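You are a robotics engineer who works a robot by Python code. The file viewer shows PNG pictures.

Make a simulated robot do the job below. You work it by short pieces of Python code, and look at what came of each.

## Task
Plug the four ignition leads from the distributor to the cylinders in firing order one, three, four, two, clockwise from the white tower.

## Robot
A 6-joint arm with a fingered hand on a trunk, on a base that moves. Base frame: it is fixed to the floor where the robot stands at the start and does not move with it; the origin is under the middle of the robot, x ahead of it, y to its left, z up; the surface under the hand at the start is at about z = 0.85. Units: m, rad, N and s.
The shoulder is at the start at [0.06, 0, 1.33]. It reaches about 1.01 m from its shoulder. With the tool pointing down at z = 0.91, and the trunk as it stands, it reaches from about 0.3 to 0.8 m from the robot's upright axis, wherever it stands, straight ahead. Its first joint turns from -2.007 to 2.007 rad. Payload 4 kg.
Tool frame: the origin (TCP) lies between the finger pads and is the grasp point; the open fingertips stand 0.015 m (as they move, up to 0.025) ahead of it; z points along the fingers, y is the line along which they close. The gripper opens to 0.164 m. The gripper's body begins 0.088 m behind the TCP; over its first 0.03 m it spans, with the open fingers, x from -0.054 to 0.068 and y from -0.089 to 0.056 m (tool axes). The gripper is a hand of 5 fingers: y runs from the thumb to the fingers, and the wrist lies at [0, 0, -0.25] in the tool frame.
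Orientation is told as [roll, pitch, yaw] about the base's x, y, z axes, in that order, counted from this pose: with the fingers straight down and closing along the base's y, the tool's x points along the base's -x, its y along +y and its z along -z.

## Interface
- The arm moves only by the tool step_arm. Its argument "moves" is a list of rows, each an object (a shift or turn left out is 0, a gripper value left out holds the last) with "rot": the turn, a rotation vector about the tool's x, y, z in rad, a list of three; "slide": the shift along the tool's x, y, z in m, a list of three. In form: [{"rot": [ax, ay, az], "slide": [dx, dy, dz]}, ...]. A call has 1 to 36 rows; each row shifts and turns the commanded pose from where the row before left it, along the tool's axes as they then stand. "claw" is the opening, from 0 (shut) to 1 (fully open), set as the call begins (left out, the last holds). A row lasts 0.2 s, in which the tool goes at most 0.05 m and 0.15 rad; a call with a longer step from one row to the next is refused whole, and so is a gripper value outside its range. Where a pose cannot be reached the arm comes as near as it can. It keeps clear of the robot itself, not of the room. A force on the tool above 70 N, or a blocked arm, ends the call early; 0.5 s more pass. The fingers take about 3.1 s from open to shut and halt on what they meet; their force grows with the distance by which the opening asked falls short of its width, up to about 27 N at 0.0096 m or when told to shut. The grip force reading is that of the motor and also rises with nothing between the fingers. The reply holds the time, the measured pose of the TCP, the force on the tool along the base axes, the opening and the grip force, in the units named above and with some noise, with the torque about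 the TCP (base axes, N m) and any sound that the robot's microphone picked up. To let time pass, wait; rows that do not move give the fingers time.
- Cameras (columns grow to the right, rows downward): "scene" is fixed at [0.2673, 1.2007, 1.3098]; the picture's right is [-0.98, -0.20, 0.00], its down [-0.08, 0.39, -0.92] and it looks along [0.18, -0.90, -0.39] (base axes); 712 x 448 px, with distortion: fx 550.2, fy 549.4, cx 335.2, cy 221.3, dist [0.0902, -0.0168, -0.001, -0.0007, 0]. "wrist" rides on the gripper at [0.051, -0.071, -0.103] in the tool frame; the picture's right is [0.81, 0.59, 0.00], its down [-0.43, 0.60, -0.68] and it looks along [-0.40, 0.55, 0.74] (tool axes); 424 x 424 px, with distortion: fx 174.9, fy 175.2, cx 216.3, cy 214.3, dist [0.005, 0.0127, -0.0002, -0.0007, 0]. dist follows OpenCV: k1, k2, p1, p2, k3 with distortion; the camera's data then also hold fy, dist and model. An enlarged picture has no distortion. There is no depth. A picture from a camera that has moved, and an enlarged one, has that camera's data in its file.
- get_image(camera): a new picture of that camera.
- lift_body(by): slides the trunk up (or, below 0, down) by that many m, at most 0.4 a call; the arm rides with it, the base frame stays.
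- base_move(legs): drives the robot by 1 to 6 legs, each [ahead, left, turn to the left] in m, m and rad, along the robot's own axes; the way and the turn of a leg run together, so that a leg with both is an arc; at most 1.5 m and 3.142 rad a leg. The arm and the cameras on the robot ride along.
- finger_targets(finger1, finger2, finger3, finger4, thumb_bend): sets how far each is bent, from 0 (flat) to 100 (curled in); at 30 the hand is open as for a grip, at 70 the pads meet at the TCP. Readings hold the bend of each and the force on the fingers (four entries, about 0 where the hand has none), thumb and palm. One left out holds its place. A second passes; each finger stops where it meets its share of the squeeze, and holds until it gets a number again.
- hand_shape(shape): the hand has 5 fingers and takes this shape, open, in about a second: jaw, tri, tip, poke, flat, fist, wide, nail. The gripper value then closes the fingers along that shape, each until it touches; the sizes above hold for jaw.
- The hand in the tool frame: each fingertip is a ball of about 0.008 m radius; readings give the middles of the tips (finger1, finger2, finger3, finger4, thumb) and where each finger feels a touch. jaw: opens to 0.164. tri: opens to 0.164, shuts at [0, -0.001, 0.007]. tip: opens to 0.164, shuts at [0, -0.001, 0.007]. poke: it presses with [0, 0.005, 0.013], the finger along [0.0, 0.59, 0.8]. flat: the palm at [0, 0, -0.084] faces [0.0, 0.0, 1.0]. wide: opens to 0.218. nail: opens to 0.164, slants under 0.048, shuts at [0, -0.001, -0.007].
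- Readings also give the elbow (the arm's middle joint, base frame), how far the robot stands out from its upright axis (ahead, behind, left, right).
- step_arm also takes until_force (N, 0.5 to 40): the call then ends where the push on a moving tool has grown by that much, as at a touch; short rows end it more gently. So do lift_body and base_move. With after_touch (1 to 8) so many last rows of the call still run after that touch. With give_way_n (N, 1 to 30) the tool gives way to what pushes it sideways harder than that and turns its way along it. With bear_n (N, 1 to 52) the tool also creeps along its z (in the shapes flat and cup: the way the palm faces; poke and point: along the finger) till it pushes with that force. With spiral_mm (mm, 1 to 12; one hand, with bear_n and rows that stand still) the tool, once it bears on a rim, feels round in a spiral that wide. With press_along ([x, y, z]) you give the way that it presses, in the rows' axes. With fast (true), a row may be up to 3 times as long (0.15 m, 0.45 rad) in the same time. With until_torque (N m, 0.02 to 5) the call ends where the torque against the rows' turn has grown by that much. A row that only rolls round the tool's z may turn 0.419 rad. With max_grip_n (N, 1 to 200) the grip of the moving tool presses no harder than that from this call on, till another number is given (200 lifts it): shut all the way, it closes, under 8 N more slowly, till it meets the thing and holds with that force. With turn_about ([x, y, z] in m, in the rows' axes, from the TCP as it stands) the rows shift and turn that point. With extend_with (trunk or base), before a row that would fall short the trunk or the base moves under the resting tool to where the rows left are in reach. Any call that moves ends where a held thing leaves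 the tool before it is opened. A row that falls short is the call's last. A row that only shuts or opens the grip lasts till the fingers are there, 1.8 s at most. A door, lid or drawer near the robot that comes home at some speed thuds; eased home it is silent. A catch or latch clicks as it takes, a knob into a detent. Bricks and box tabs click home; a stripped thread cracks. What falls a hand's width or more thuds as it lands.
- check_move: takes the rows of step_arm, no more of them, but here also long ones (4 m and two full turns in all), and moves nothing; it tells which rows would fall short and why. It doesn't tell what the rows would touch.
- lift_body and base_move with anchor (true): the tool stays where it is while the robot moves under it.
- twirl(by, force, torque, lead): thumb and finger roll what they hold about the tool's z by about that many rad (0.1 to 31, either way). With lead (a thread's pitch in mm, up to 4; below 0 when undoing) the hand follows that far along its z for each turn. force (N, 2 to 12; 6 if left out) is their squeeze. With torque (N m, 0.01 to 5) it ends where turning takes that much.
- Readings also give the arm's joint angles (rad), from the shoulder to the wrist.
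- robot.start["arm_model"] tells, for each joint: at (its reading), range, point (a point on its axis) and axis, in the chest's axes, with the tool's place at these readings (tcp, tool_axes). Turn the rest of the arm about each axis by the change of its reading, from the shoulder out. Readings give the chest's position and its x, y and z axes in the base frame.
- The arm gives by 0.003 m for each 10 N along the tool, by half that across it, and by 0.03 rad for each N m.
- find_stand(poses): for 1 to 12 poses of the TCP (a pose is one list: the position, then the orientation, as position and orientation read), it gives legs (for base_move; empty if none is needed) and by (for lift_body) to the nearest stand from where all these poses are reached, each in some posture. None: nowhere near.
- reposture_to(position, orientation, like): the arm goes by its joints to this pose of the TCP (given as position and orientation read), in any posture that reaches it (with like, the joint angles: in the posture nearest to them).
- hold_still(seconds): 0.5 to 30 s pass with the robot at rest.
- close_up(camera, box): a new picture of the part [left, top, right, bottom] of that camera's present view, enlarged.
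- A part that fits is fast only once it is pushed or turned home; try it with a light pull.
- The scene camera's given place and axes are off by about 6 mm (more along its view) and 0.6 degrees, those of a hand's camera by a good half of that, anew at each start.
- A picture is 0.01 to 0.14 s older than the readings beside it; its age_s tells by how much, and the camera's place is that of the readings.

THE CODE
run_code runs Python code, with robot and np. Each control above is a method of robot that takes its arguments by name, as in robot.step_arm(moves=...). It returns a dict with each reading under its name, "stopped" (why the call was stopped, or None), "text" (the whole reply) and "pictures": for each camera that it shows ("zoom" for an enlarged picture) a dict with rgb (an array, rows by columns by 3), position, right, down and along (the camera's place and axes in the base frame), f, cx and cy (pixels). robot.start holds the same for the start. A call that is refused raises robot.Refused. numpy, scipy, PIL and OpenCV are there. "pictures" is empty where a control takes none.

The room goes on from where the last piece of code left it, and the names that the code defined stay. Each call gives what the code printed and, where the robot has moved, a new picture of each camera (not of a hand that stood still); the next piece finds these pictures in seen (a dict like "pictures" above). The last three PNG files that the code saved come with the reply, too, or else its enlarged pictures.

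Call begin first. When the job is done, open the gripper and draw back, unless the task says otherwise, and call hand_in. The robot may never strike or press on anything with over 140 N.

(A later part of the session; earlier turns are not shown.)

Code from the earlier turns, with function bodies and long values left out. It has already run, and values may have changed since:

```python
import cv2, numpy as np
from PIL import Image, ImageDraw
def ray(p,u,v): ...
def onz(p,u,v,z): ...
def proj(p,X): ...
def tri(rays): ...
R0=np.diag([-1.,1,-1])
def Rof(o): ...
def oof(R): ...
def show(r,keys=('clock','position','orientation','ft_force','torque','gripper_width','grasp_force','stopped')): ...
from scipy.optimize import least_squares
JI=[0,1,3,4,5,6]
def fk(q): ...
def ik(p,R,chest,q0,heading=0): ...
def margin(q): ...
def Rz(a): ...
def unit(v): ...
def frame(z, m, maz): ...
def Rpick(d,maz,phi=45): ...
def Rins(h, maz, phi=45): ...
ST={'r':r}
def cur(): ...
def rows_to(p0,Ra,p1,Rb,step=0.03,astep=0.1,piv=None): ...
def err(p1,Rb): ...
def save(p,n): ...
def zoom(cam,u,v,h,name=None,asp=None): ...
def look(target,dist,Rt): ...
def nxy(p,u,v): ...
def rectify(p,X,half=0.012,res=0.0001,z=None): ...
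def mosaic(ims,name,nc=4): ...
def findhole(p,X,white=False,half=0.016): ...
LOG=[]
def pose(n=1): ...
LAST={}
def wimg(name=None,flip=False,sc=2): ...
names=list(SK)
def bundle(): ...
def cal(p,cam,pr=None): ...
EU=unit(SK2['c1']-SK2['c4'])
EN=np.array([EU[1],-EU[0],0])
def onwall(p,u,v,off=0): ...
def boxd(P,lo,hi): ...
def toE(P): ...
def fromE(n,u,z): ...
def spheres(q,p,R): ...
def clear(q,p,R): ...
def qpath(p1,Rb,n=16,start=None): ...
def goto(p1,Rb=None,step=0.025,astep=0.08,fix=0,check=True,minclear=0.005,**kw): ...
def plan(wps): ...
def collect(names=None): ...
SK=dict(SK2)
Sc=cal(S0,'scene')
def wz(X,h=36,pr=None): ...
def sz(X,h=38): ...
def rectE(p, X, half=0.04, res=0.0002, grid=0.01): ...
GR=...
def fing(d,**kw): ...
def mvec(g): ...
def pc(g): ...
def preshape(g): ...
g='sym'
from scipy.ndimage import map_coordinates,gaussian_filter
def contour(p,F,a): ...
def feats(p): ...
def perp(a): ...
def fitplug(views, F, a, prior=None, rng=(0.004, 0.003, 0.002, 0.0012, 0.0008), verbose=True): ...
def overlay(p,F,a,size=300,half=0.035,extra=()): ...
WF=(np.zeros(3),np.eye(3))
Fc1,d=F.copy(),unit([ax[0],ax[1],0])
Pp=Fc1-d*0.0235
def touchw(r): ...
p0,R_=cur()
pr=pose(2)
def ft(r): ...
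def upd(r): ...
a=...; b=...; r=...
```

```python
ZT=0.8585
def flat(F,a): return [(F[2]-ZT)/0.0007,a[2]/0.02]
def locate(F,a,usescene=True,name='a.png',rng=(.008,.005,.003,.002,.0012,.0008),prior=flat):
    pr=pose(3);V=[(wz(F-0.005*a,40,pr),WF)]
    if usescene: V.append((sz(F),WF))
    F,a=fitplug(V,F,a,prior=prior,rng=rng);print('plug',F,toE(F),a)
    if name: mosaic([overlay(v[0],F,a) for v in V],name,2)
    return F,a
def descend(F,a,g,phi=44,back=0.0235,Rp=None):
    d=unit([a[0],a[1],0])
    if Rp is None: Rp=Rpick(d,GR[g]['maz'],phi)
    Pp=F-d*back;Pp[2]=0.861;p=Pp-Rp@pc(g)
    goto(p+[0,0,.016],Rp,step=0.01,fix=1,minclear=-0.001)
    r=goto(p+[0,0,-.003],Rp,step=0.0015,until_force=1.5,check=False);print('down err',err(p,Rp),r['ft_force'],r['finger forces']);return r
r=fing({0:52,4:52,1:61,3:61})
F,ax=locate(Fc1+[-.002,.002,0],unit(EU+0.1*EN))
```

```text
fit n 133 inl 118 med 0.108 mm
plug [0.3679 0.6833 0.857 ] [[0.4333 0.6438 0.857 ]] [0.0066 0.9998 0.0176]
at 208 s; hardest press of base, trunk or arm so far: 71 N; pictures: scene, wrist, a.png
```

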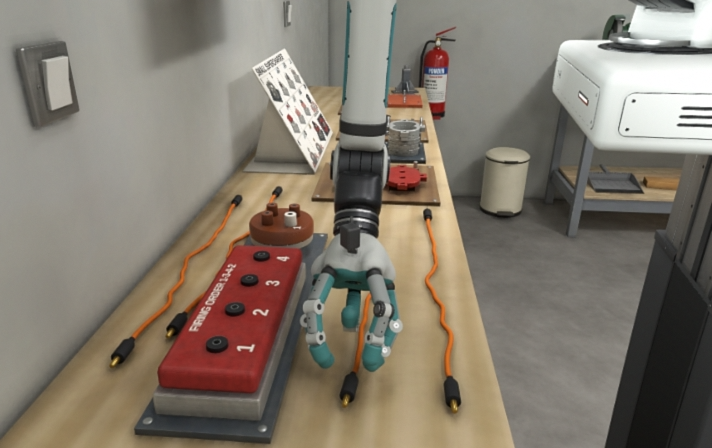

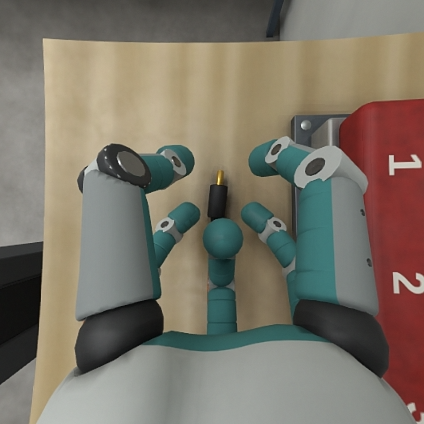

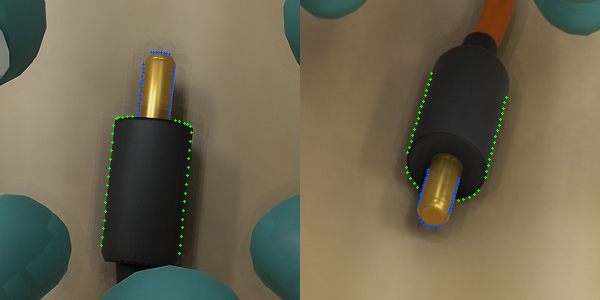

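```python
r=fing({1:62,3:62})
r=descend(F,ax,g,back=0.025)
def pics(name,X=None):
    p,R=cur();X=p+R@(pc(g)+0.012*unit(mvec(g)+[0,0,1])) if X is None else X
    a=wz(X,50);b=sz(X,42)
    Image.fromarray(np.hstack([a['rgb'],b['rgb'][:424,120:-120]])).save(name);return a,b
for d_ in [{1:65,3:65},{1:67,3:67},{1:68,3:68},{0:62,4:62},{0:65,4:65},{0:66.5,4:66.5}]:
    r=fing(d_);print(d_);ft(r);print(r.get('touch'),r['ft_force'])
    if d_=={1:68,3:68}: pics('a.png')
pics('b.png');
```

```text
STOPPED: stopped in row 13: the force on the tool changed by as much as was asked; the commanded po
down err (array([ 0.0017, -0.0007,  0.0002]), array([-0.001 ,  0.0035, -0.0031])) [-0.3, 1.1, 1.3] [0.0, 0.9, 0.0, 0.0, 0.0, 0.0]
{1: 65, 3: 65}
fingers F 1.1 bend [52.0, 65.0, 100.0, 65.0, 52.0] ff [0.0, 0.0, 0.0, 0.1, 0.0, 0.1] tips [[43.4, -14.5, 6.5], [10.0, 13.6, 6.9], [12.6, -16.7, -47.8], [-18.4, -6.7, 7.3], [-0.3, -45.0, 6.7]]
None [0.3, 0.7, -0.1]
{1: 67, 3: 67}
fingers F 5.1 bend [52.0, 66.0, 100.0, 66.0, 52.0] ff [0.0, 4.7, 0.0, 4.8, 0.1, 0.0] tips [[43.4, -14.5, 6.5], [9.0, 11.9, 6.9], [12.6, -16.7, -47.8], [-13.5, -5.5, 6.6], [-0.3, -45.0, 6.7]]
[None, [0.0036, 0.0095, 0.009], None, [-0.0109, -0.0007, 0.0088], None] [-0.9, 0.1, -0.4]
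{1: 68, 3: 68}
fingers F 7.8 bend [52.0, 65.0, 100.0, 67.0, 52.0] ff [0.0, 8.6, 0.0, 7.2, 0.0, 0.0] tips [[43.4, -14.5, 6.5], [9.0, 12.9, 10.1], [12.6, -16.7, -47.8], [-12.6, -5.2, 7.1], [-0.3, -45.0, 6.7]]
[None, [0.0049, 0.0094, 0.0111], None, [-0.0079, -0.0008, 0.0076], None] [0.4, -0.9, 2.2]
{0: 62, 4: 62}
fingers F 6.7 bend [61.0, 67.0, 100.0, 66.0, 62.0] ff [0.1, 5.9, 0.0, 6.7, 0.0, 0.1] tips [[24.1, -7.8, 6.1], [9.4, 10.6, 7.1], [12.6, -16.7, -47.8], [-14.1, -5.3, 8.9], [0.4, -25.3, 6.6]]
[None, [0.0045, 0.009, 0.0077], None, [-0.0111, 0.0002, 0.0103], None] [-1.0, -0.3, 1.6]
{0: 65, 4: 65}
fingers F 9.6 bend [65.0, 65.0, 100.0, 68.0, 65.0] ff [0.0, 10.6, 0.1, 7.8, 0.0, 0.0] tips [[18.8, -5.6, 6.3], [8.4, 13.5, 11.0], [12.6, -16.7, -47.8], [-10.6, -6.7, 6.3], [-0.9, -18.7, 7.0]]
[None, [0.0055, 0.011, 0.012], None, [-0.007, -0.0012, 0.0076], None] [-0.5, -1.3, 3.3]
{0: 66.5, 4: 66.5}
fingers F 3.6 bend [66.0, 66.0, 100.0, 66.0, 66.0] ff [0.0, 3.9, 0.0, 3.6, 0.1, 0.1] tips [[15.8, -5.5, 6.9], [8.9, 10.3, 7.8], [12.6, -16.7, -47.8], [-12.9, -7.0, 8.1], [0.0, -16.9, 7.0]]
[None, [0.004, 0.0072, 0.009], None, [-0.009, -0.002, 0.0088], None] [0.0, 0.2, 0.9]
at 221 s; hardest press of base, trunk or arm so far: 71 N; pictures: scene, wrist, a.png, b.png
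```

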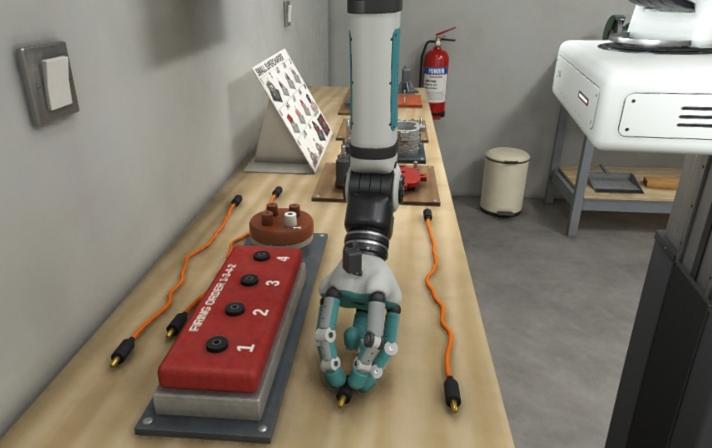

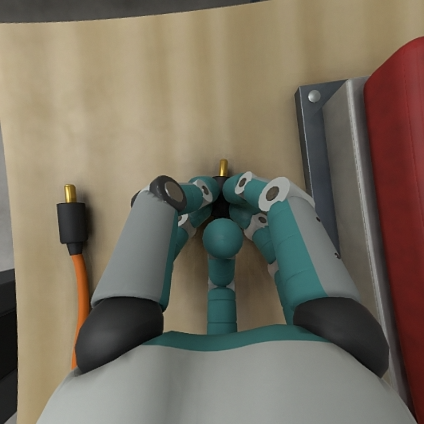

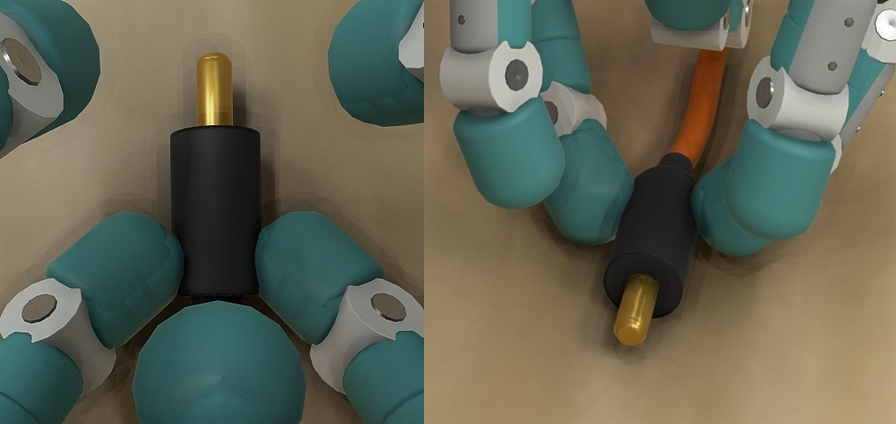

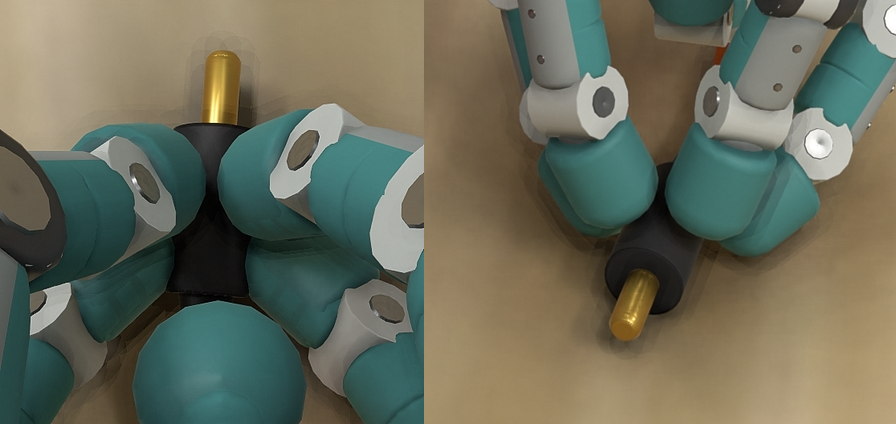

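```python
def watch(n=6):
    for i in range(n):
        r=upd(robot.hold_still(seconds=0.5));t=np.array(r['fingertips'])*1000;print(r['clock'],r['bend'],r['finger forces'],t[1],t[3],r['mean force'])
watch(5)
p0,R_=cur();r=goto(p0+[0,0,0.006],R_,step=0.003);print('lifted');watch(6)
pics('a.png');
```

```text
221.1 [66.0, 66.0, 100.0, 67.0, 66.0] [0.0, 8.6, 0.0, 8.0, 0.0, 0.0] [ 8.1 12.1  8.2] [-12.4  -4.9   7.3] [0.27, 0.36, 1.37]
221.6 [66.0, 66.0, 100.0, 67.0, 66.0] [0.0, 8.7, 0.0, 8.0, 0.1, 0.0] [ 8.1 12.1  8.2] [-12.4  -4.9   7.3] [0.13, -0.13, 1.13]
222.1 [66.0, 66.0, 100.0, 67.0, 66.0] [0.0, 8.8, 0.0, 8.0, 0.0, 0.0] [ 8.1 12.1  8.2] [-12.4  -4.9   7.3] [0.16, 0.47, 1.6]
222.6 [66.0, 66.0, 100.0, 67.0, 66.0] [0.0, 8.8, 0.1, 7.9, 0.0, 0.0] [ 8.1 12.1  8.2] [-12.4  -4.9   7.3] [0.43, 0.14, 1.21]
223.1 [66.0, 66.0, 100.0, 67.0, 66.0] [0.1, 8.8, 0.0, 8.0, 0.1, 0.0] [ 8.1 12.1  8.2] [-12.4  -4.9   7.3] [1.06, 0.12, 1.36]
lifted
224.5 [66.0, 66.0, 100.0, 67.0, 66.0] [0.0, 8.4, 0.0, 7.6, 0.0, 0.1] [ 8.3 11.6  8.5] [-13.3  -5.7   7.6] [-0.11, -0.03, -0.1]
225.0 [66.0, 66.0, 100.0, 67.0, 66.0] [0.0, 8.5, 0.0, 7.6, 0.1, 0.0] [ 8.3 11.6  8.5] [-13.3  -5.7   7.6] [-0.22, -0.03, 0.09]
225.5 [66.0, 66.0, 100.0, 67.0, 66.0] [0.1, 8.5, 0.1, 7.6, 0.0, 0.1] [ 8.3 11.6  8.5] [-13.3  -5.7   7.6] [-0.2, -0.13, -0.22]
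226.1 [66.0, 66.0, 100.0, 67.0, 66.0] [0.0, 8.4, 0.0, 7.7, 0.1, 0.1] [ 8.3 11.6  8.5] [-13.3  -5.7   7.6] [-0.25, 0.3, 0.21]
226.6 [66.0, 66.0, 100.0, 67.0, 66.0] [0.0, 8.4, 0.0, 7.7, 0.1, 0.0] [ 8.3 11.6  8.5] [-13.3  -5.7   7.6] [0.31, -0.05, -0.2]
227.1 [66.0, 66.0, 100.0, 67.0, 66.0] [0.0, 8.5, 0.1, 7.6, 0.0, 0.0] [ 8.3 11.6  8.5] [-13.3  -5.7   7.6] [0.37, -0.23, -0.46]
at 227 s; hardest press of base, trunk or arm so far: 71 N; pictures: scene, wrist, a.png
```

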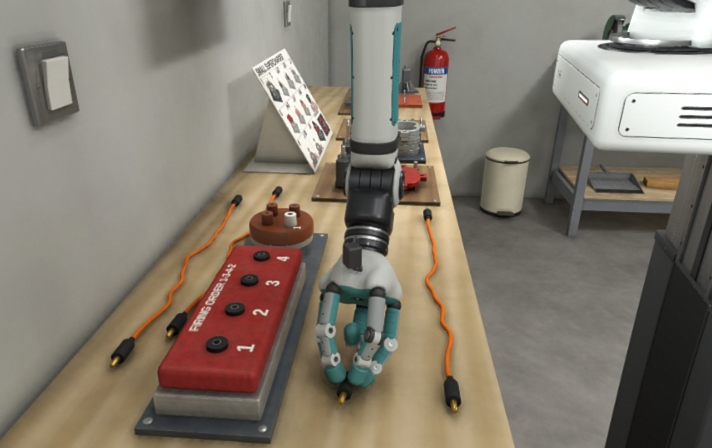

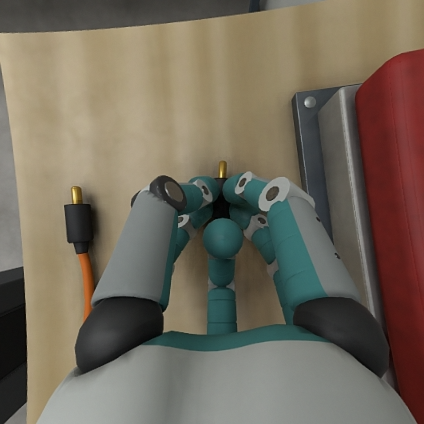

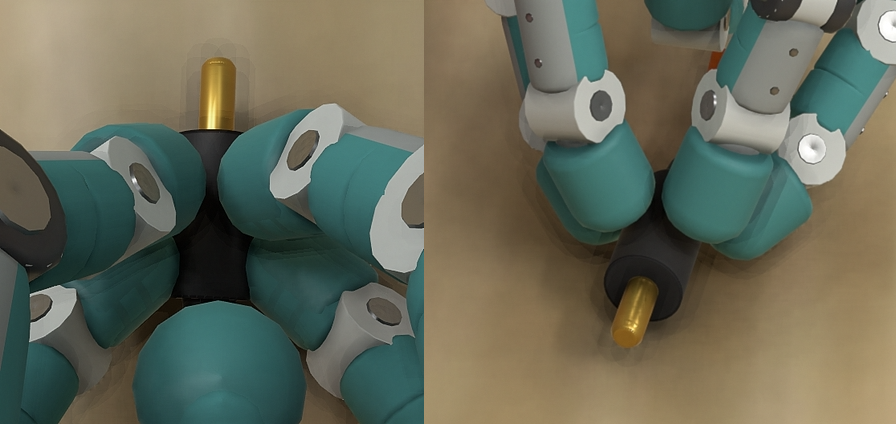

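```python
def tcp_for(X,R,c): return np.array(X)-R@c
p0,R_=cur();c=pc(g);X0=p0+R_@c
Rv=Rpick(EU+0.1*EN,-54,0)
Ri=Rins(EU,-54,45);Ri2=Rins(EU-EN,-54,45)
wps=[(tcp_for(X0+[0,-.02,.06],R_,c),R_),(tcp_for(X0+[0,-.07,.10],Rv,c),Rv),(tcp_for(X0+[0,-.12,.11],Ri,c),Ri),(tcp_for(X0+[0.03,-.12,.11],Ri2,c),Ri2)]
plan(wps)
```

```text
[0.3697 0.6364 0.9366] [-0.2477  0.9006  0.      2.2008  1.7715  0.7571 -0.5637] {'margin': 0.36, 'err': 0.0, 'jump': 0.01, 'wmin': 0.76, 'clear': (0.05, 'palm-engine')}
[0.3697 0.5928 0.9747] [-0.5621  0.6245  0.      2.1828  0.0003  0.3354  1.4955] {'margin': 0.32, 'err': 0.0, 'jump': 0.24, 'wmin': 0.25, 'clear': (0.088, 'palm-engine')}
[0.3688 0.5461 0.9788] [-0.8168  0.8919  0.      1.898  -0.6709  1.0417  2.204 ] {'margin': 0.37, 'err': 0.0, 'jump': 0.12, 'wmin': 0.37, 'clear': (0.097, 'cam-engine')}
[0.3928 0.5429 0.9788] [-0.8789  0.7834  0.      2.244  -1.4707  0.7899  2.3506] {'margin': 0.32, 'err': 0.0, 'jump': 0.07, 'wmin': 0.79, 'clear': (0.102, 'cam-engine')}
at 227 s; hardest press of base, trunk or arm so far: 71 N; pictures: none, as the robot has not moved
```

```python
for p,R in wps:
    r=goto(p,R,step=0.015,astep=0.07);print(r['bend'],r['finger forces'],r['ft_force'])
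def inhand(g,Fh=None,ah=None,name='a.png',extra=(),more=(),rng=(.006,.004,.003,.002,.0012,.0008)):
    if ah is None: ah=unit(mvec(g)*np.cos(np.radians(44))+np.array([0,0,1])*np.sin(np.radians(44)))
    if Fh is None: Fh=pc(g)+0.024*ah+0.002*unit([0,0,1]-mvec(g))
    pr=pose(3);X=pr[0]+pr[1]@Fh
    V=[(wz(X,45,pr),pr),(sz(X,38),pr)]+list(more)
    Fh,ah=fitplug(V,Fh,ah,rng=rng)
    m=mvec(g);n=np.cross([0,0,1],m)
    print('Fh(m,n,z)',np.array([Fh@m,Fh@n,Fh[2]]),'tilt from z',np.degrees(np.arctan2(ah@m,ah[2])).round(1),'skew',np.degrees(np.arcsin(ah@n)).round(1),'world axis',pr[1]@ah,'tip',pr[0]+pr[1]@(Fh+0.016*ah))
    if name: mosaic([overlay(v[0],v[1][0]+v[1][1]@Fh,v[1][1]@ah,400,extra=extra) for v in V],name,len(V))
    return Fh,ah,V
Fh,ah,V=inhand(g)
```

```text
[66.0, 66.0, 100.0, 67.0, 66.0] [0.0, 8.3, 0.0, 7.5, 0.0, 0.0] [0.7, -0.2, -0.7]
[66.0, 66.0, 100.0, 67.0, 66.0] [0.1, 7.8, 0.0, 6.7, 0.0, 0.0] [-0.5, 0.1, 0.1]
STOPPED: stopped in row 8: the held thing left the tool; the commanded pose is now the measured one
>> heard: thud
[66.0, 68.0, 100.0, 68.0, 66.0] [0.0, 0.1, 0.0, 0.0, 0.1, 0.0] [0.4, 0.0, -0.3]
[66.0, 68.0, 100.0, 68.0, 66.0] [0.0, 0.0, 0.1, 0.1, 0.1, 0.0] [0.2, 0.4, -0.8]
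fit n 13 inl 10 med 0.121 mm
Fh(m,n,z) [0.0154 0.0045 0.0222] tilt from z 49.7 skew 15.0 world axis [ 0.0971  0.251  -0.9631] tip [0.4002 0.5475 0.9348]
at 238 s; hardest press of base, trunk or arm so far: 71 N; pictures: scene, wrist, a.png
```

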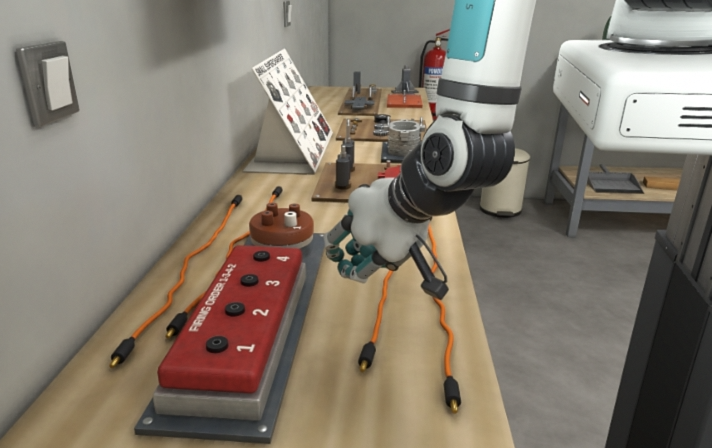

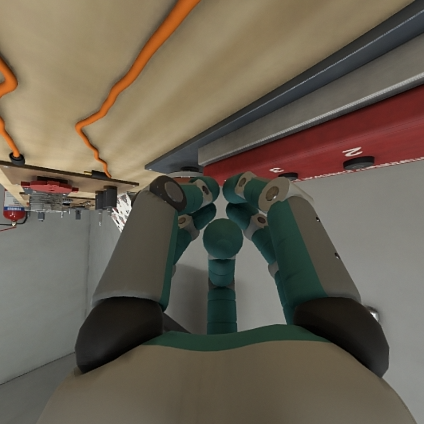

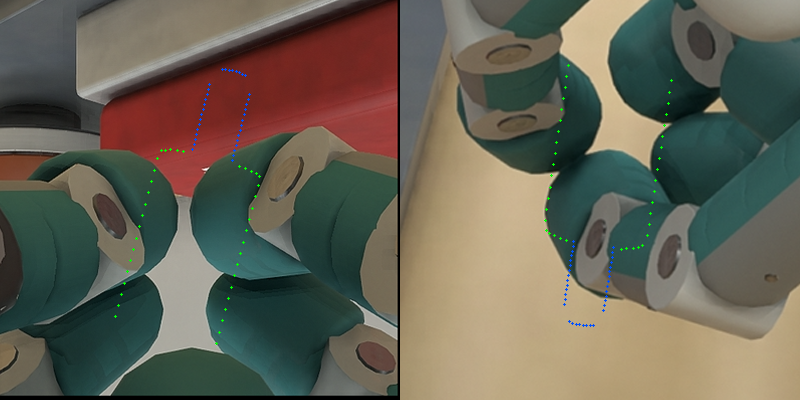

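```python
for t in LOG[-9:-2]:
    print(' | '.join(l for l in t.split('\n') if l.split(':')[0] in('clock','orientation','ft_force','torque','touch','fingertips')));print()
```

```text
clock: 226.6 | orientation: [-0.664, 0.416, -2.67] | ft_force: [-0.5, 0.5, -0.1] | torque: [0.0, 0.0, 0.0] | fingertips: [[0.0158, -0.0055, 0.0069], [0.0083, 0.0116, 0.0085], [0.0126, -0.0167, -0.0478], [-0.0133, -0.0057, 0.0076], [0.0, -0.0169, 0.007]] | touch: [-, [0.0031, 0.0097, 0.0089], -, [-0.01, -0.001, 0.0083], -]

clock: 227.1 | orientation: [-0.664, 0.416, -2.67] | ft_force: [-0.5, -0.5, -0.7] | torque: [-0.01, 0.0, -0.01] | fingertips: [[0.0158, -0.0055, 0.0069], [0.0083, 0.0116, 0.0085], [0.0126, -0.0167, -0.0478], [-0.0133, -0.0057, 0.0076], [0.0, -0.0169, 0.007]] | touch: [-, [0.0035, 0.0096, 0.0088], -, [-0.0105, -0.0004, 0.0087], -]

clock: 228.4 | orientation: [-0.664, 0.417, -2.671] | ft_force: [0.7, -0.2, -0.7] | torque: [0.02, -0.02, -0.01] | fingertips: [[0.0158, -0.0055, 0.0069], [0.0083, 0.0116, 0.0085], [0.0126, -0.0167, -0.0478], [-0.0133, -0.0057, 0.0076], [0.0, -0.0169, 0.007]] | touch: [-, [0.003, 0.0102, 0.0089], -, [-0.0101, -0.001, 0.0093], -]

clock: 231.1 | orientation: [0.0, -0.005, -2.513] | ft_force: [-0.5, 0.1, 0.1] | torque: [0.04, -0.01, 0.01] | fingertips: [[0.0158, -0.0055, 0.0069], [0.0083, 0.0116, 0.0085], [0.0126, -0.0167, -0.0478], [-0.0133, -0.0057, 0.0076], [0.0, -0.0169, 0.007]] | touch: [-, [0.0025, 0.0085, 0.0086], -, [-0.0108, -0.001, 0.0099], -]

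clock: 233.0 | orientation: [0.336, -0.218, -2.507] | ft_force: [0.4, 0.0, -0.3] | torque: [0.02, 0.02, 0.03] | fingertips: [[0.0151, -0.005, 0.0067], [0.0078, 0.0103, 0.0062], [0.0126, -0.0167, -0.0478], [-0.011, -0.004, 0.0063], [0.0, -0.0169, 0.007]]

clock: 236.2 | orientation: [0.671, -0.43, -1.784] | ft_force: [0.2, 0.4, -0.8] | torque: [0.0, -0.01, -0.01] | fingertips: [[0.016, -0.0051, 0.007], [0.0078, 0.0103, 0.0062], [0.0126, -0.0167, -0.0478], [-0.011, -0.004, 0.0063], [0.0, -0.0169, 0.007]]

clock: 236.7 | orientation: [0.672, -0.428, -1.785] | ft_force: [0.9, -0.8, -0.6] | torque: [-0.02, -0.01, 0.01] | fingertips: [[0.016, -0.0051, 0.007], [0.0078, 0.0103, 0.0062], [0.0126, -0.0167, -0.0478], [-0.011, -0.004, 0.0063], [0.0, -0.0169, 0.007]]
at 238 s; hardest press of base, trunk or arm so far: 71 N; pictures: none, as the robot has not moved
```

```python
EU=unit(SK['c1']-SK['c4']);EU[2]=0;EN=np.array([EU[1],-EU[0],0])
print({n:toE(SK[n])[0] for n in names})
Rv=Rz(np.radians(-36))@R0
p=np.array([0.42,0.56,1.06]);p0,R_=cur()
if plan([(p0+[0,0,.07],R_),(p,Rv)]):
    goto(p0+[0,0,.07],R_);goto(p,Rv)
r=upd(robot.hand_shape(shape='tip'));r=upd(robot.step_arm(moves=[{'slide':[0,0,0]}]*6,claw=1.0))
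pr=pose(3)
a=wz(SK['c1']+[0,0.03,-0.02],70,pr);b=sz(SK['c1']+[0,0.03,-0.04],75);save(a,'a.png');save(b,'b.png')
```

```text
{'T1': array([0.5628, 0.287 , 0.9386]), 'T2': array([0.5629, 0.246 , 0.9387]), 'T4': array([0.6039, 0.2461, 0.9386]), 'T3': array([0.6039, 0.287 , 0.9386]), 'c4': array([0.5834, 0.4215, 0.9264]), 'c1': array([0.5834, 0.647 , 0.9261]), 'c2': array([0.5834, 0.5718, 0.9262]), 'c3': array([0.5834, 0.4966, 0.9262])}
[0.3923 0.543  1.0468] [-0.8734  0.5735  0.      2.3149 -1.3319  0.8072  2.1534] {'margin': 0.25, 'err': 0.0, 'jump': 0.01, 'wmin': 0.78, 'clear': (0.12, 'cam-table')}
[0.42 0.56 1.06] [-0.4355  0.453   0.      2.1275 -0.0001  0.5624 -0.5168] {'margin': 0.2, 'err': 0.0, 'jump': 0.26, 'wmin': 0.35, 'clear': (0.193, 'cam-table')}
at 247 s; hardest press of base, trunk or arm so far: 71 N; pictures: scene, wrist, a.png, b.png
```

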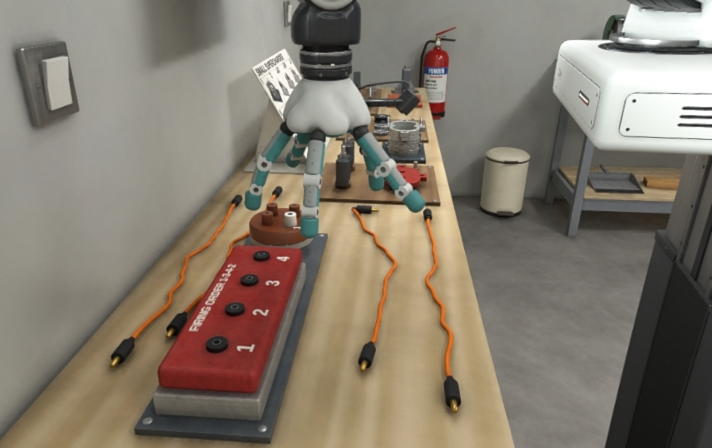

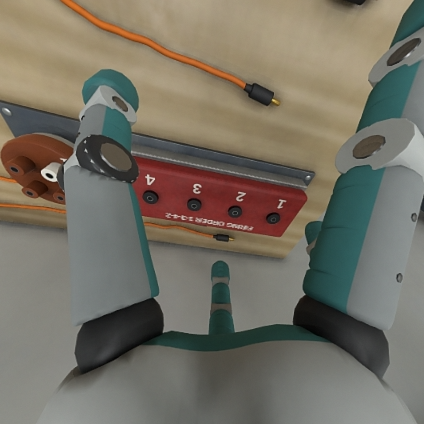

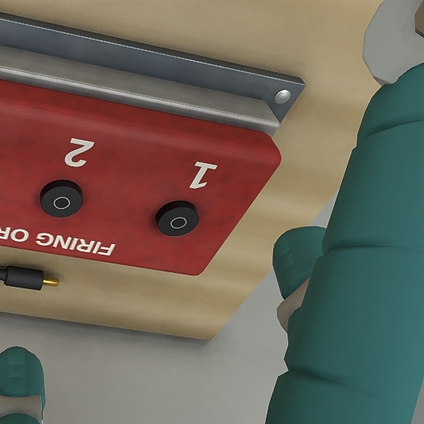

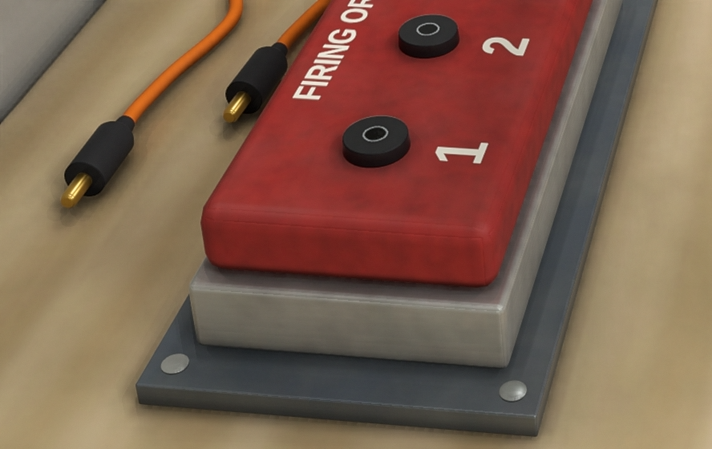

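```python
for nm,u,v in [('screw',(283,97),(513,391)),]:
    print(nm,toE(tri([ray(a,*u),ray(b,*v)])[0]))
for z_ in (0.918,0.920):
    print(z_,toE(onz(b,207,207,z_)),toE(onz(b,491,222,z_)),toE(onz(a,203,272,z_)),toE(onz(a,277,165,z_)))
print('sock base',[ (z_,toE(onz(b,376,167,z_))[0]) for z_ in (.918,.92,.922)])
print('block',toE(tri([ray(a,279,128),ray(b,503,306)])[0]),'plate',toE(tri([ray(a,305,84),ray(b,541,416)])[0]))
c=sz(np.array([.42,.1,.86]),38);save(c,'a.png')
```

```text
screw [[0.5193 0.7061 0.8595]]
0.918 [[0.6356 0.6871 0.918 ]] [[0.5289 0.6845 0.918 ]] [[0.6311 0.6885 0.918 ]] [[0.5347 0.6867 0.918 ]]
0.92 [[0.6343 0.6895 0.92  ]] [[0.5282 0.687  0.92  ]] [[0.629  0.6869 0.92  ]] [[0.5334 0.6852 0.92  ]]
sock base [(0.918, array([0.5805, 0.6571, 0.918 ])), (0.92, array([0.5795, 0.6597, 0.92  ])), (0.922, array([0.5786, 0.6623, 0.922 ]))]
block [[0.5249 0.6947 0.8891]] plate [[0.5076 0.7153 0.8581]]
at 247 s; hardest press of base, trunk or arm so far: 71 N; pictures: a.png
```

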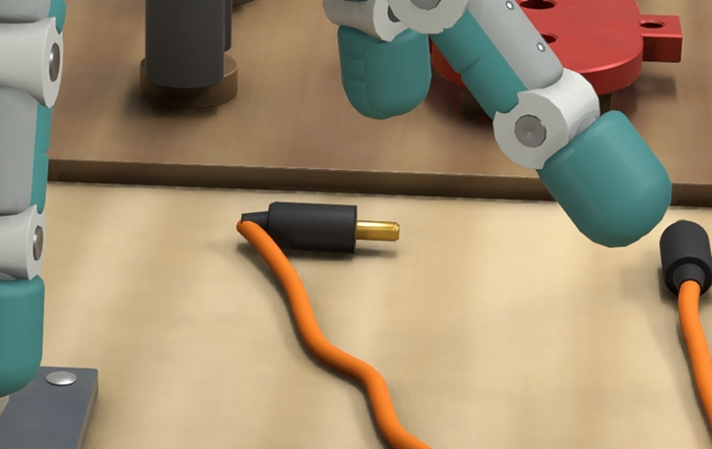

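```python
def ikall(p,R,ch,hd=0):
    out=[]
    q1=-np.arctan2(p[1]-ch[1],p[0]-ch[0]-0.058)
    q,e=ik(p,R,ch,[q1,.8,0,2,0.5,.7,0],hd)
    if e>0.002: q,e=ik(p,R,ch,[q1,.8,0,2,-1.5,-.7,0],hd)
    if e>0.002: return []
    wrap=lambda x:(x+np.pi)%(2*np.pi)-np.pi
    q2=q.copy();q2[4]+=np.pi;q2[5]*=-1;q2[6]+=np.pi
    for k in(q,q2):
        k[4:]=wrap(k[4:]);out.append(k)
    return sorted(out,key=lambda k:-k[5])
def hdir(deg): return -EN*np.cos(np.radians(deg))+EU*np.sin(np.radians(deg))
for ch in ([-.04,.38,1.33],[-.04,.38,1.2],[-.16,.38,1.25]):
    print(ch)
    for n in('c1','c4','T4'):
        for hd_ in(-45,0,45):
            s=ikall(SK[n]+[0,0,.02],Rins(hdir(hd_),0,10),np.array(ch))
            print(' ',n,hd_,*[(np.round(k[JI],2).tolist(),round(float(margin(k)),2)) for k in s])
```

```text
[-0.04, 0.38, 1.33]
  c1 -45 ([-0.36, 1.28, 1.91, 2.63, 1.44, 1.55], -0.03) ([-0.36, 1.28, 1.91, -0.51, -1.44, -1.6], -0.03)
  c1 0 ([-0.86, 1.28, 1.85, -2.37, 1.39, 1.56], 0.02) ([-0.86, 1.28, 1.85, 0.77, -1.39, -1.58], 0.02)
  c1 45 ([-0.99, 1.45, 1.23, -1.39, 1.46, 1.11], -0.05) ([-0.99, 1.45, 1.23, 1.75, -1.46, -2.03], -0.05)
  c4 -45 ([0.25, 1.28, 1.89, 2.01, 1.41, 1.55], 0.01) ([0.25, 1.28, 1.89, -1.13, -1.41, -1.6], 0.01)
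  c4 0 ([-0.26, 1.29, 2.11, -2.98, 1.65, 1.61], -0.23) ([-0.26, 1.29, 2.11, 0.16, -1.65, -1.53], -0.23)
  c4 45 ([-0.65, 1.29, 1.78, -1.79, 1.38, 1.5], 0.03) ([-0.65, 1.29, 1.78, 1.35, -1.38, -1.64], 0.03)
  T4 -45 ([0.59, 1.3, 1.6, 1.63, 1.38, 1.81], 0.04) ([0.59, 1.3, 1.6, -1.51, -1.38, -1.33], 0.04)
  T4 0 ([0.31, 1.24, 2.04, 2.74, 1.52, 1.52], -0.11) ([0.31, 1.24, 2.04, -0.4, -1.52, -1.63], -0.11)
  T4 45 ([-0.21, 1.24, 1.92, -2.24, 1.41, 1.59], 0.01) ([-0.21, 1.24, 1.92, 0.9, -1.41, -1.56], 0.01)
[-0.04, 0.38, 1.2]
  c1 -45 ([-0.36, 0.9, 2.17, 2.62, 1.33, 1.61], 0.08) ([-0.36, 0.9, 2.17, -0.53, -1.33, -1.53], 0.08)
  c1 0 ([-0.86, 0.91, 2.1, -2.36, 1.31, 1.48], 0.11) ([-0.86, 0.91, 2.1, 0.79, -1.31, -1.66], 0.11)
  c1 45 ([-0.99, 1.12, 1.5, -1.39, 1.48, 1.05], -0.06) ([-0.99, 1.12, 1.5, 1.76, -1.48, -2.09], -0.06)
  c4 -45 ([0.25, 0.9, 2.15, 1.99, 1.36, 1.66], 0.06) ([0.25, 0.9, 2.15, -1.15, -1.36, -1.49], 0.06)
  c4 0 ([-0.26, 0.88, 2.38, -2.98, 1.52, 1.59], -0.12) ([-0.26, 0.88, 2.38, 0.16, -1.52, -1.55], -0.1)
  c4 45 ([-0.65, 0.93, 2.03, -1.77, 1.36, 1.39], 0.06) ([-0.65, 0.93, 2.03, 1.38, -1.36, -1.75], 0.06)
  T4 -45 ([0.59, 0.96, 1.84, 1.61, 1.37, 1.91], 0.04) ([0.59, 0.96, 1.84, -1.53, -1.37, -1.23], 0.04)
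  T4 0 ([0.31, 0.84, 2.3, 2.74, 1.39, 1.57], 0.02) ([0.31, 0.84, 2.3, -0.4, -1.39, -1.57], 0.02)
  T4 45 ([-0.21, 0.87, 2.16, -2.22, 1.33, 1.48], 0.09) ([-0.21, 0.87, 2.16, 0.92, -1.33, -1.66], 0.09)
[-0.16, 0.38, 1.25]
  c1 -45 ([-0.27, 1.12, 1.74, 2.49, 1.17, 1.74], 0.24) ([-0.27, 1.12, 1.74, -0.65, -1.17, -1.4], 0.24)
  c1 0 ([-0.67, 1.12, 1.75, -2.52, 1.17, 1.41], 0.24) ([-0.67, 1.12, 1.75, 0.62, -1.17, -1.73], 0.24)
  c1 45 ([-0.84, 1.39, 1.06, -1.49, 1.41, 0.87], 0.01) ([-0.84, 1.39, 1.06, 1.65, -1.41, -2.28], 0.01)
  c4 -45 ([0.19, 1.14, 1.7, 2.0, 1.26, 1.85], 0.15) ([0.19, 1.14, 1.7, -1.14, -1.26, -1.29], 0.15)
  c4 0 ([-0.18, 1.06, 1.99, -3.05, 1.3, 1.56], -0.19) ([-0.18, 1.06, 1.99, 0.09, -1.3, -1.58], 0.11)
  c4 45 ([-0.51, 1.16, 1.62, -1.86, 1.28, 1.22], 0.14) ([-0.51, 1.16, 1.62, 1.28, -1.28, -1.92], 0.14)
  T4 -45 ([0.47, 1.24, 1.37, 1.67, 1.31, 2.11], 0.1) ([0.47, 1.24, 1.37, -1.47, -1.31, -1.03], 0.1)
  T4 0 ([0.23, 1.06, 1.88, 2.8, 1.21, 1.64], 0.06) ([0.23, 1.06, 1.88, -0.34, -1.21, -1.5], 0.21)
  T4 45 ([-0.16, 1.11, 1.72, -2.22, 1.2, 1.32], 0.22) ([-0.16, 1.11, 1.72, 0.92, -1.2, -1.83], 0.22)
at 247 s; hardest press of base, trunk or arm so far: 71 N; pictures: none, as the robot has not moved
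```

```python
g='sym';preshape(g)
X=onz(Sc,367,356,ZT);d=unit(onz(Sc,361,375,ZT)-onz(Sc,372,342,ZT));print(X,d)
b=sz(X);F,ax=fitplug([(b,WF)],X+0.016*d,d,prior=flat,rng=(.008,.005,.003,.002,.001));print(F,ax)
def hover(F,ax,g,phi=44,h=0.04,back=0.0235):
    d=unit([ax[0],ax[1],0]);Rp=Rpick(d,GR[g]['maz'],phi);Pp=F-d*back;Pp[2]=0.861+h
    return Pp-Rp@pc(g),Rp
p,Rp=hover(F,ax,g)
if plan([(p+[0,0,.07],Rp),(p,Rp)]):
    goto(p+[0,0,.07],Rp);goto(p,Rp);F,ax=locate(F,ax)
```

```text
fingers F 0.1 bend [52.0, 60.0, 100.0, 59.0, 52.0] ff [0.0, 0.0, 0.1, 0.0, 0.0, 0.1] tips [[43.1, -14.3, 7.3], [17.1, 23.4, 6.5], [12.8, -17.4, -45.7], [-28.4, -9.5, 7.1], [0.6, -45.9, 7.0]]
[0.3553 0.6038 0.8585] [0.0561 0.9984 0.    ]
fit n 76 inl 76 med 0.071 mm
[0.3572 0.6118 0.8534] [ 0.0559  0.9984 -0.0009]
[0.3558 0.5874 0.9799] [-0.117   0.7534  0.      2.3427  1.6857  0.7611 -0.5618] {'margin': 0.22, 'err': 0.0, 'jump': 0.13, 'wmin': 0.59, 'clear': (0.132, 'palm-engine')}
[0.3558 0.5874 0.9099] [-0.1168  0.9788  0.      2.228   1.7983  0.78   -0.7187] {'margin': 0.23, 'err': 0.0, 'jump': 0.01, 'wmin': 0.76, 'clear': (0.087, 'palm-engine')}
fit n 134 inl 134 med 0.072 mm
plug [0.3562 0.619  0.8593] [[0.4138 0.5821 0.8593]] [ 0.0558  0.9984 -0.0022]
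at 265 s; hardest press of base, trunk or arm so far: 71 N; pictures: scene, wrist, a.png
```

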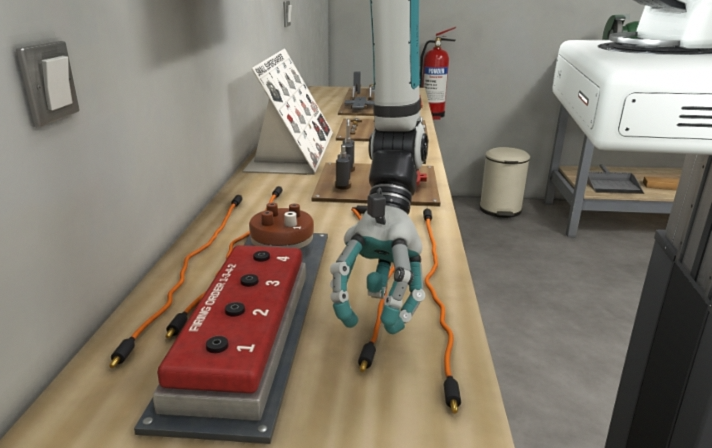

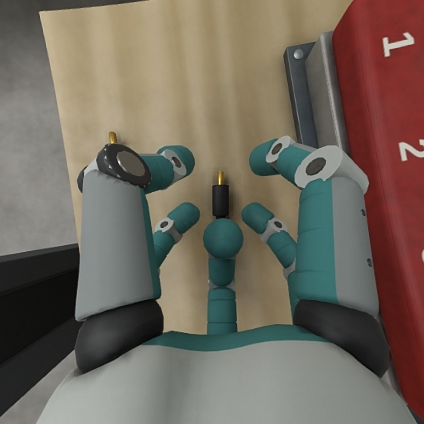

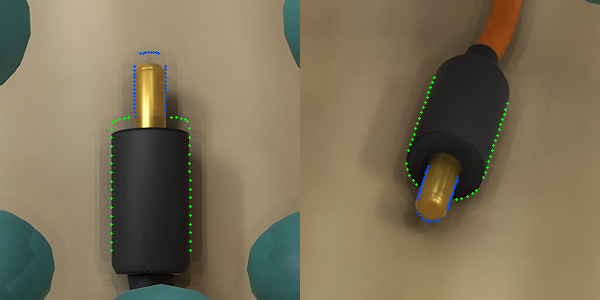

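```python
def fitplug(views,F,a,prior=None,rng=(.004,.003,.002,.0012,.0008),verbose=True):
    F=np.array(F,float);a=unit(a);F0,a0=F.copy(),a.copy()
    for rg in rng:
        M=[]
        for vi,(p,(P,R)) in enumerate(views):
            Fw,aw=P+R@F,R@a;L=contour(p,Fw,aw);fe=feats(p);wv=1.0 if p['rgb'].shape[1]==424 else 0.5
            X=np.array([Fw+s*aw+r for s,r,n,k in L])
            for li,((s,r,n,k),x) in enumerate(zip(L,X)):
                end=li>=58;rr=rg*(1.5 if end else 1)
                ex=np.arange(-rr-.001,rr+.001+1e-9,0.0001);ds=ex[10:-10]
                uv=proj(p,x+ex[:,None]*n)
                if uv.min()<1 or uv[:,0].max()>p['rgb'].shape[1]-2 or uv[:,1].max()>p['rgb'].shape[0]-2: continue
                pr=map_coordinates(fe[k],[uv[:,1],uv[:,0]],order=1)
                gr=np.convolve(pr,np.r_[-np.ones(8),0,np.ones(8)]/8,'same')[10:-10]
                i=np.argmax(gr-0.1*np.abs(ds)/rr)
                if gr[i]<0.35 or i in(0,len(gr)-1): continue
                j=i+10;seg=pr[j-4:j+5];dd=np.maximum(seg[:-1]-seg[1:],0)
                off=(np.arange(-3.5,4)@dd)/(dd.sum()+1e-9)*0.0001
                o,dv=ray(p,*proj(p,x+(ex[j]+off)*n)[0]);nn=unit(n-dv*(n@dv))
                M.append((s,R.T@r,R.T@(o-P),R.T@nn,wv*(1.5 if end else 1),vi,end))
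        if len(M)<10: print('fit failed');return F0,a0
        e1,e2=perp(a);S,Rr,O,NN,Wt,VI,EE=[np.array([m[k] for m in M]) for k in range(7)]
        def f(x):
            F1=F+x[:3];a1=unit(a+x[3]*e1+x[4]*e2);r1=Rr-np.outer(Rr@a1,a1)
            res=((F1+S[:,None]*a1+r1-O)*NN).sum(1)/0.0002*Wt
            return np.r_[res,(F1-F0)/0.01,(a1-a0)/0.3,prior(F1,a1) if prior else []]
        s=least_squares(f,np.zeros(5),loss='soft_l1' if rg>0.0025 else 'cauchy',f_scale=max(1,rg/0.001),x_scale=[.001]*3+[.05]*2)
        F=F+s.x[:3];a=unit(a+s.x[3]*e1+s.x[4]*e2)
    if verbose:
        ok=np.abs(s.fun[:len(M)])<2
        print('fit',[(int((ok&(VI==v)&~EE).sum()),int((ok&(VI==v)&EE).sum())) for v in range(len(views))],'med',round(float(np.median(np.abs(s.fun[:len(M)]/Wt))*0.2),3),'mm')
    return F,a
def flat(F,a): return [(F[2]-ZT)/0.0003,a[2]/0.01]
F,ax=locate(F,ax)
r=fing({1:62,3:62});r=descend(F,ax,g,back=0.022)
def close2(g,tg=(65,67,68)):
    for b in tg: r=fing({i:b for i in GR[g]['pinch']})
    r=upd(robot.hold_still(seconds=2));ft(r);print(r.get('touch'));return r
close2(g);Fh,ah,V=inhand(g,name='b.png')
```

```text
fit [(56, 8), (58, 18)] med 0.134 mm
plug [0.3562 0.6176 0.8584] [[0.4137 0.5807 0.8584]] [ 0.0603  0.998  -0.0189]
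STOPPED: stopped in row 14: the force on the tool changed by as much as was asked; the commanded po
down err (array([-0.0009, -0.0005, -0.0009]), array([0.0004, 0.003 , 0.002 ])) [-0.7, -0.5, 2.7] [0.0, 0.6, 0.0, 1.1, 0.0, 0.0]
fingers F 8.8 bend [52.0, 67.0, 100.0, 65.0, 52.0] ff [0.0, 8.0, 0.0, 9.2, 0.0, 0.0] tips [[43.1, -14.3, 7.3], [8.6, 11.4, 8.2], [12.8, -17.4, -45.7], [-15.3, -4.6, 8.8], [0.6, -45.9, 7.0]]
[None, [0.0034, 0.0069, 0.0079], None, [-0.0104, -0.0018, 0.0112], None]
fit [(41, 14), (33, 7)] med 0.29 mm
Fh(m,n,z) [ 0.01   -0.001   0.0265] tilt from z 51.4 skew 0.5 world axis [0.0683 0.9931 0.0948] tip [0.3555 0.6356 0.8584]
at 280 s; hardest press of base, trunk or arm so far: 71 N; pictures: scene, wrist, a.png, b.png
```

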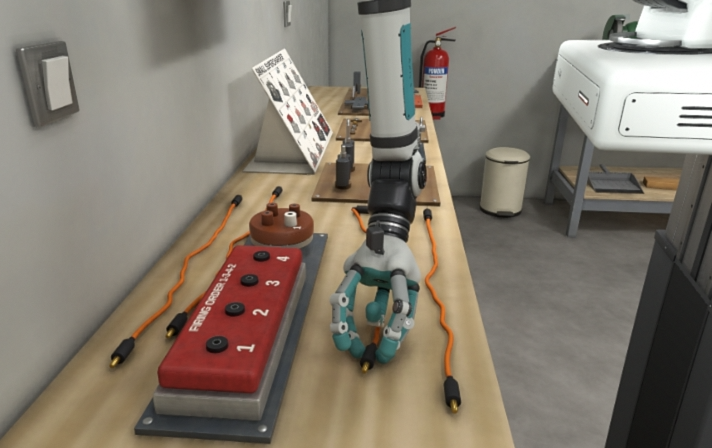

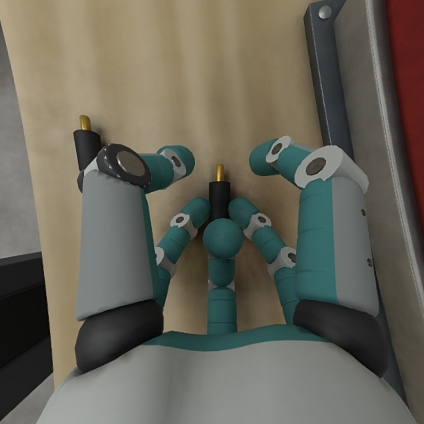

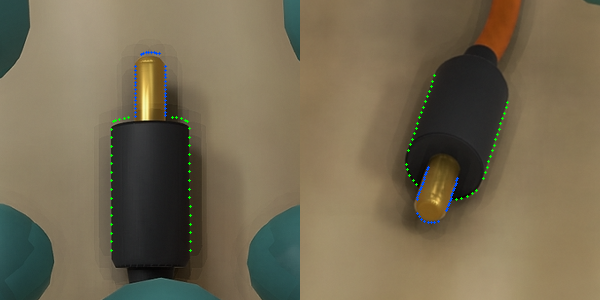

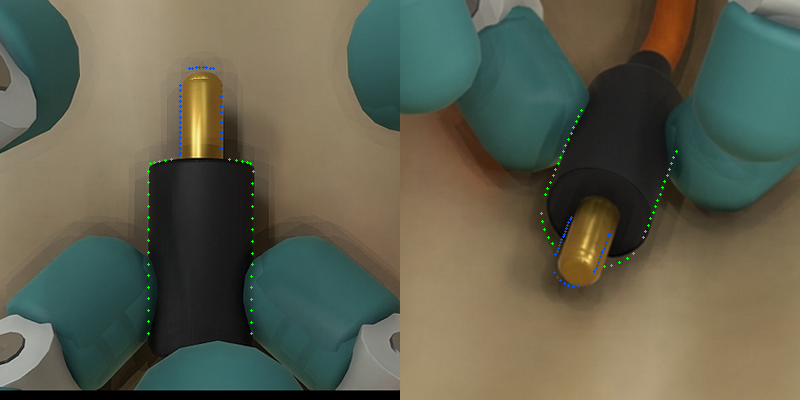

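```python
p0,R_=cur();c=pc(g);X0=p0+R_@c;d=unit([ax[0],ax[1],0])
ims=[];ims2=[]
def snap(h=60):
    p,R=cur();X=p+R@(pc(g)+0.008*unit(mvec(g)+[0,0,1]))
    a=wz(X,50);b=sz(X,h);return a,b
for phi in (44,33,22,11,0):
    R=Rpick(d,-54,phi);r=goto(tcp_for(X0+[0,0,.042],R,c),R,step=0.01,astep=0.05)
    if r['stopped']: break
    r=upd(robot.hold_still(seconds=1));print(phi,r['finger forces'],r.get('touch'),r['mean force'],r['torque'])
    a,b=snap();ims.append(cv2.resize(a['rgb'],(300,300)));ims2.append(cv2.resize(b['rgb'][:448,132:580],(300,300)))
mosaic(ims+ims2,'a.png',len(ims))
```

```text
44 [0.0, 7.8, 0.0, 7.8, 0.0, 0.0] [None, [0.0044, 0.0081, 0.0078], None, [-0.0112, -0.0009, 0.0105], None] [0.09, 0.01, -0.23] [-0.01, -0.01, 0.0]
33 [0.0, 7.7, 0.0, 7.8, 0.0, 0.0] [None, [0.0028, 0.0083, 0.0083], None, [-0.0115, -0.0014, 0.0102], None] [-0.06, -0.02, -0.55] [0.04, -0.01, 0.01]
22 [0.0, 7.8, 0.1, 7.6, 0.0, 0.0] [None, [0.003, 0.0083, 0.0083], None, [-0.0115, -0.001, 0.0099], None] [0.08, 0.15, -0.17] [0.02, 0.04, 0.0]
11 [0.0, 7.6, 0.0, 7.5, 0.0, 0.0] [None, [0.0038, 0.0084, 0.0078], None, [-0.0109, -0.0015, 0.0098], None] [0.06, 0.08, -0.46] [0.02, -0.02, 0.02]
0 [0.0, 7.5, 0.1, 7.6, 0.0, 0.1] [None, [0.0033, 0.0088, 0.0081], None, [-0.0114, -0.0014, 0.0097], None] [-0.12, -0.33, -0.3] [0.06, 0.02, 0.02]
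at 293 s; hardest press of base, trunk or arm so far: 71 N; pictures: scene, wrist, a.png
```

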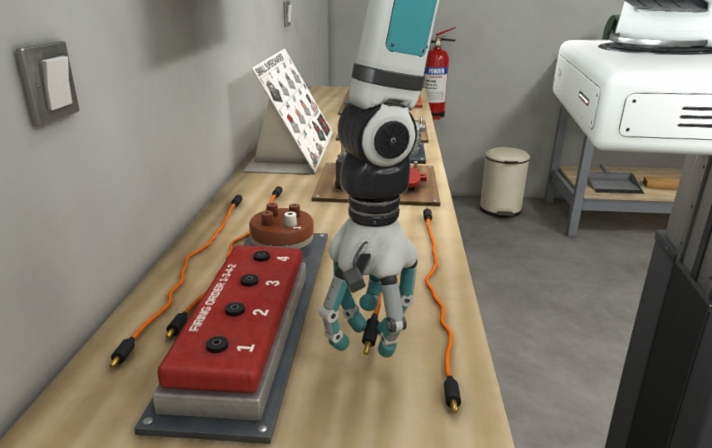

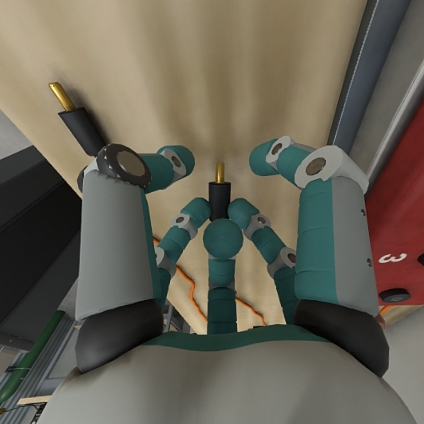

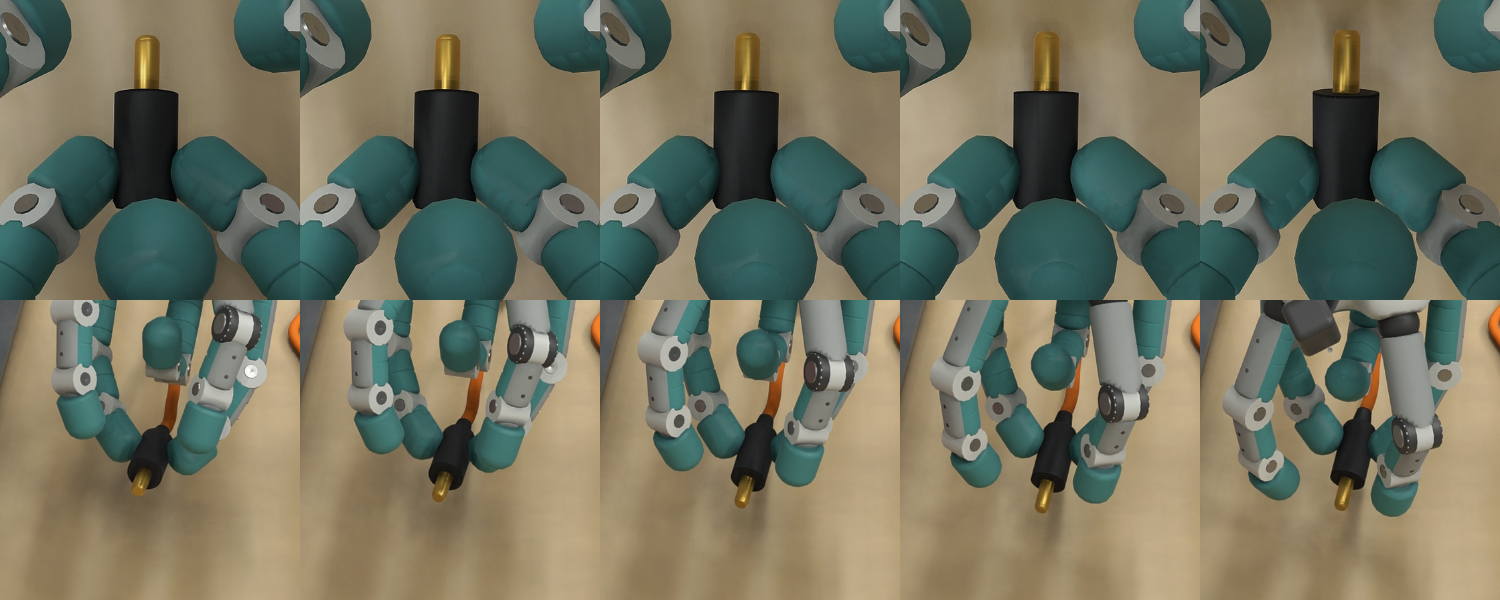

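```python
def wrench(n=8):
    T=[];Fz=[]
    for i in range(n):
        r=upd(robot.hold_still(seconds=0.5));T.append(r['torque']);Fz.append(r['mean force'])
    return np.mean(Fz,0),np.mean(T,0)
print(0,*wrench())
wimg('a.png')
for phi in (11,22,33,44):
    R=Rpick(d,-54,phi);r=goto(tcp_for(X0+[0,0,.042],R,c),R,step=0.01,astep=0.05)
    print(phi,*wrench(),ST['r']['finger forces'])
Fh,ah,V=inhand(g,name='b.png')
```

```text
0 [-0.0325 -0.0775 -0.3   ] [ 0.0287 -0.0063  0.0012]
11 [-0.1087  0.1075 -0.2737] [ 0.0175 -0.005  -0.0025] [0.0, 7.5, 0.0, 7.5, 0.0, 0.0]
22 [-0.1125  0.2362 -0.295 ] [0.     0.0025 0.0025] [0.1, 7.5, 0.0, 7.4, 0.0, 0.0]
33 [-0.1175  0.1487 -0.3962] [ 0.005  -0.0038  0.0038] [0.1, 7.4, 0.1, 7.3, 0.1, 0.1]
44 [ 0.1037 -0.0188 -0.1875] [-0.0037  0.0012  0.0012] [0.1, 7.6, 0.0, 7.4, 0.0, 0.0]
fit [(47, 10), (49, 1)] med 0.133 mm
Fh(m,n,z) [ 0.0121 -0.0008  0.0223] tilt from z 61.9 skew 1.5 world axis [0.0856 0.9578 0.2745] tip [0.3553 0.6341 0.9081]
at 320 s; hardest press of base, trunk or arm so far: 71 N; pictures: scene, wrist, a.png, b.png
```

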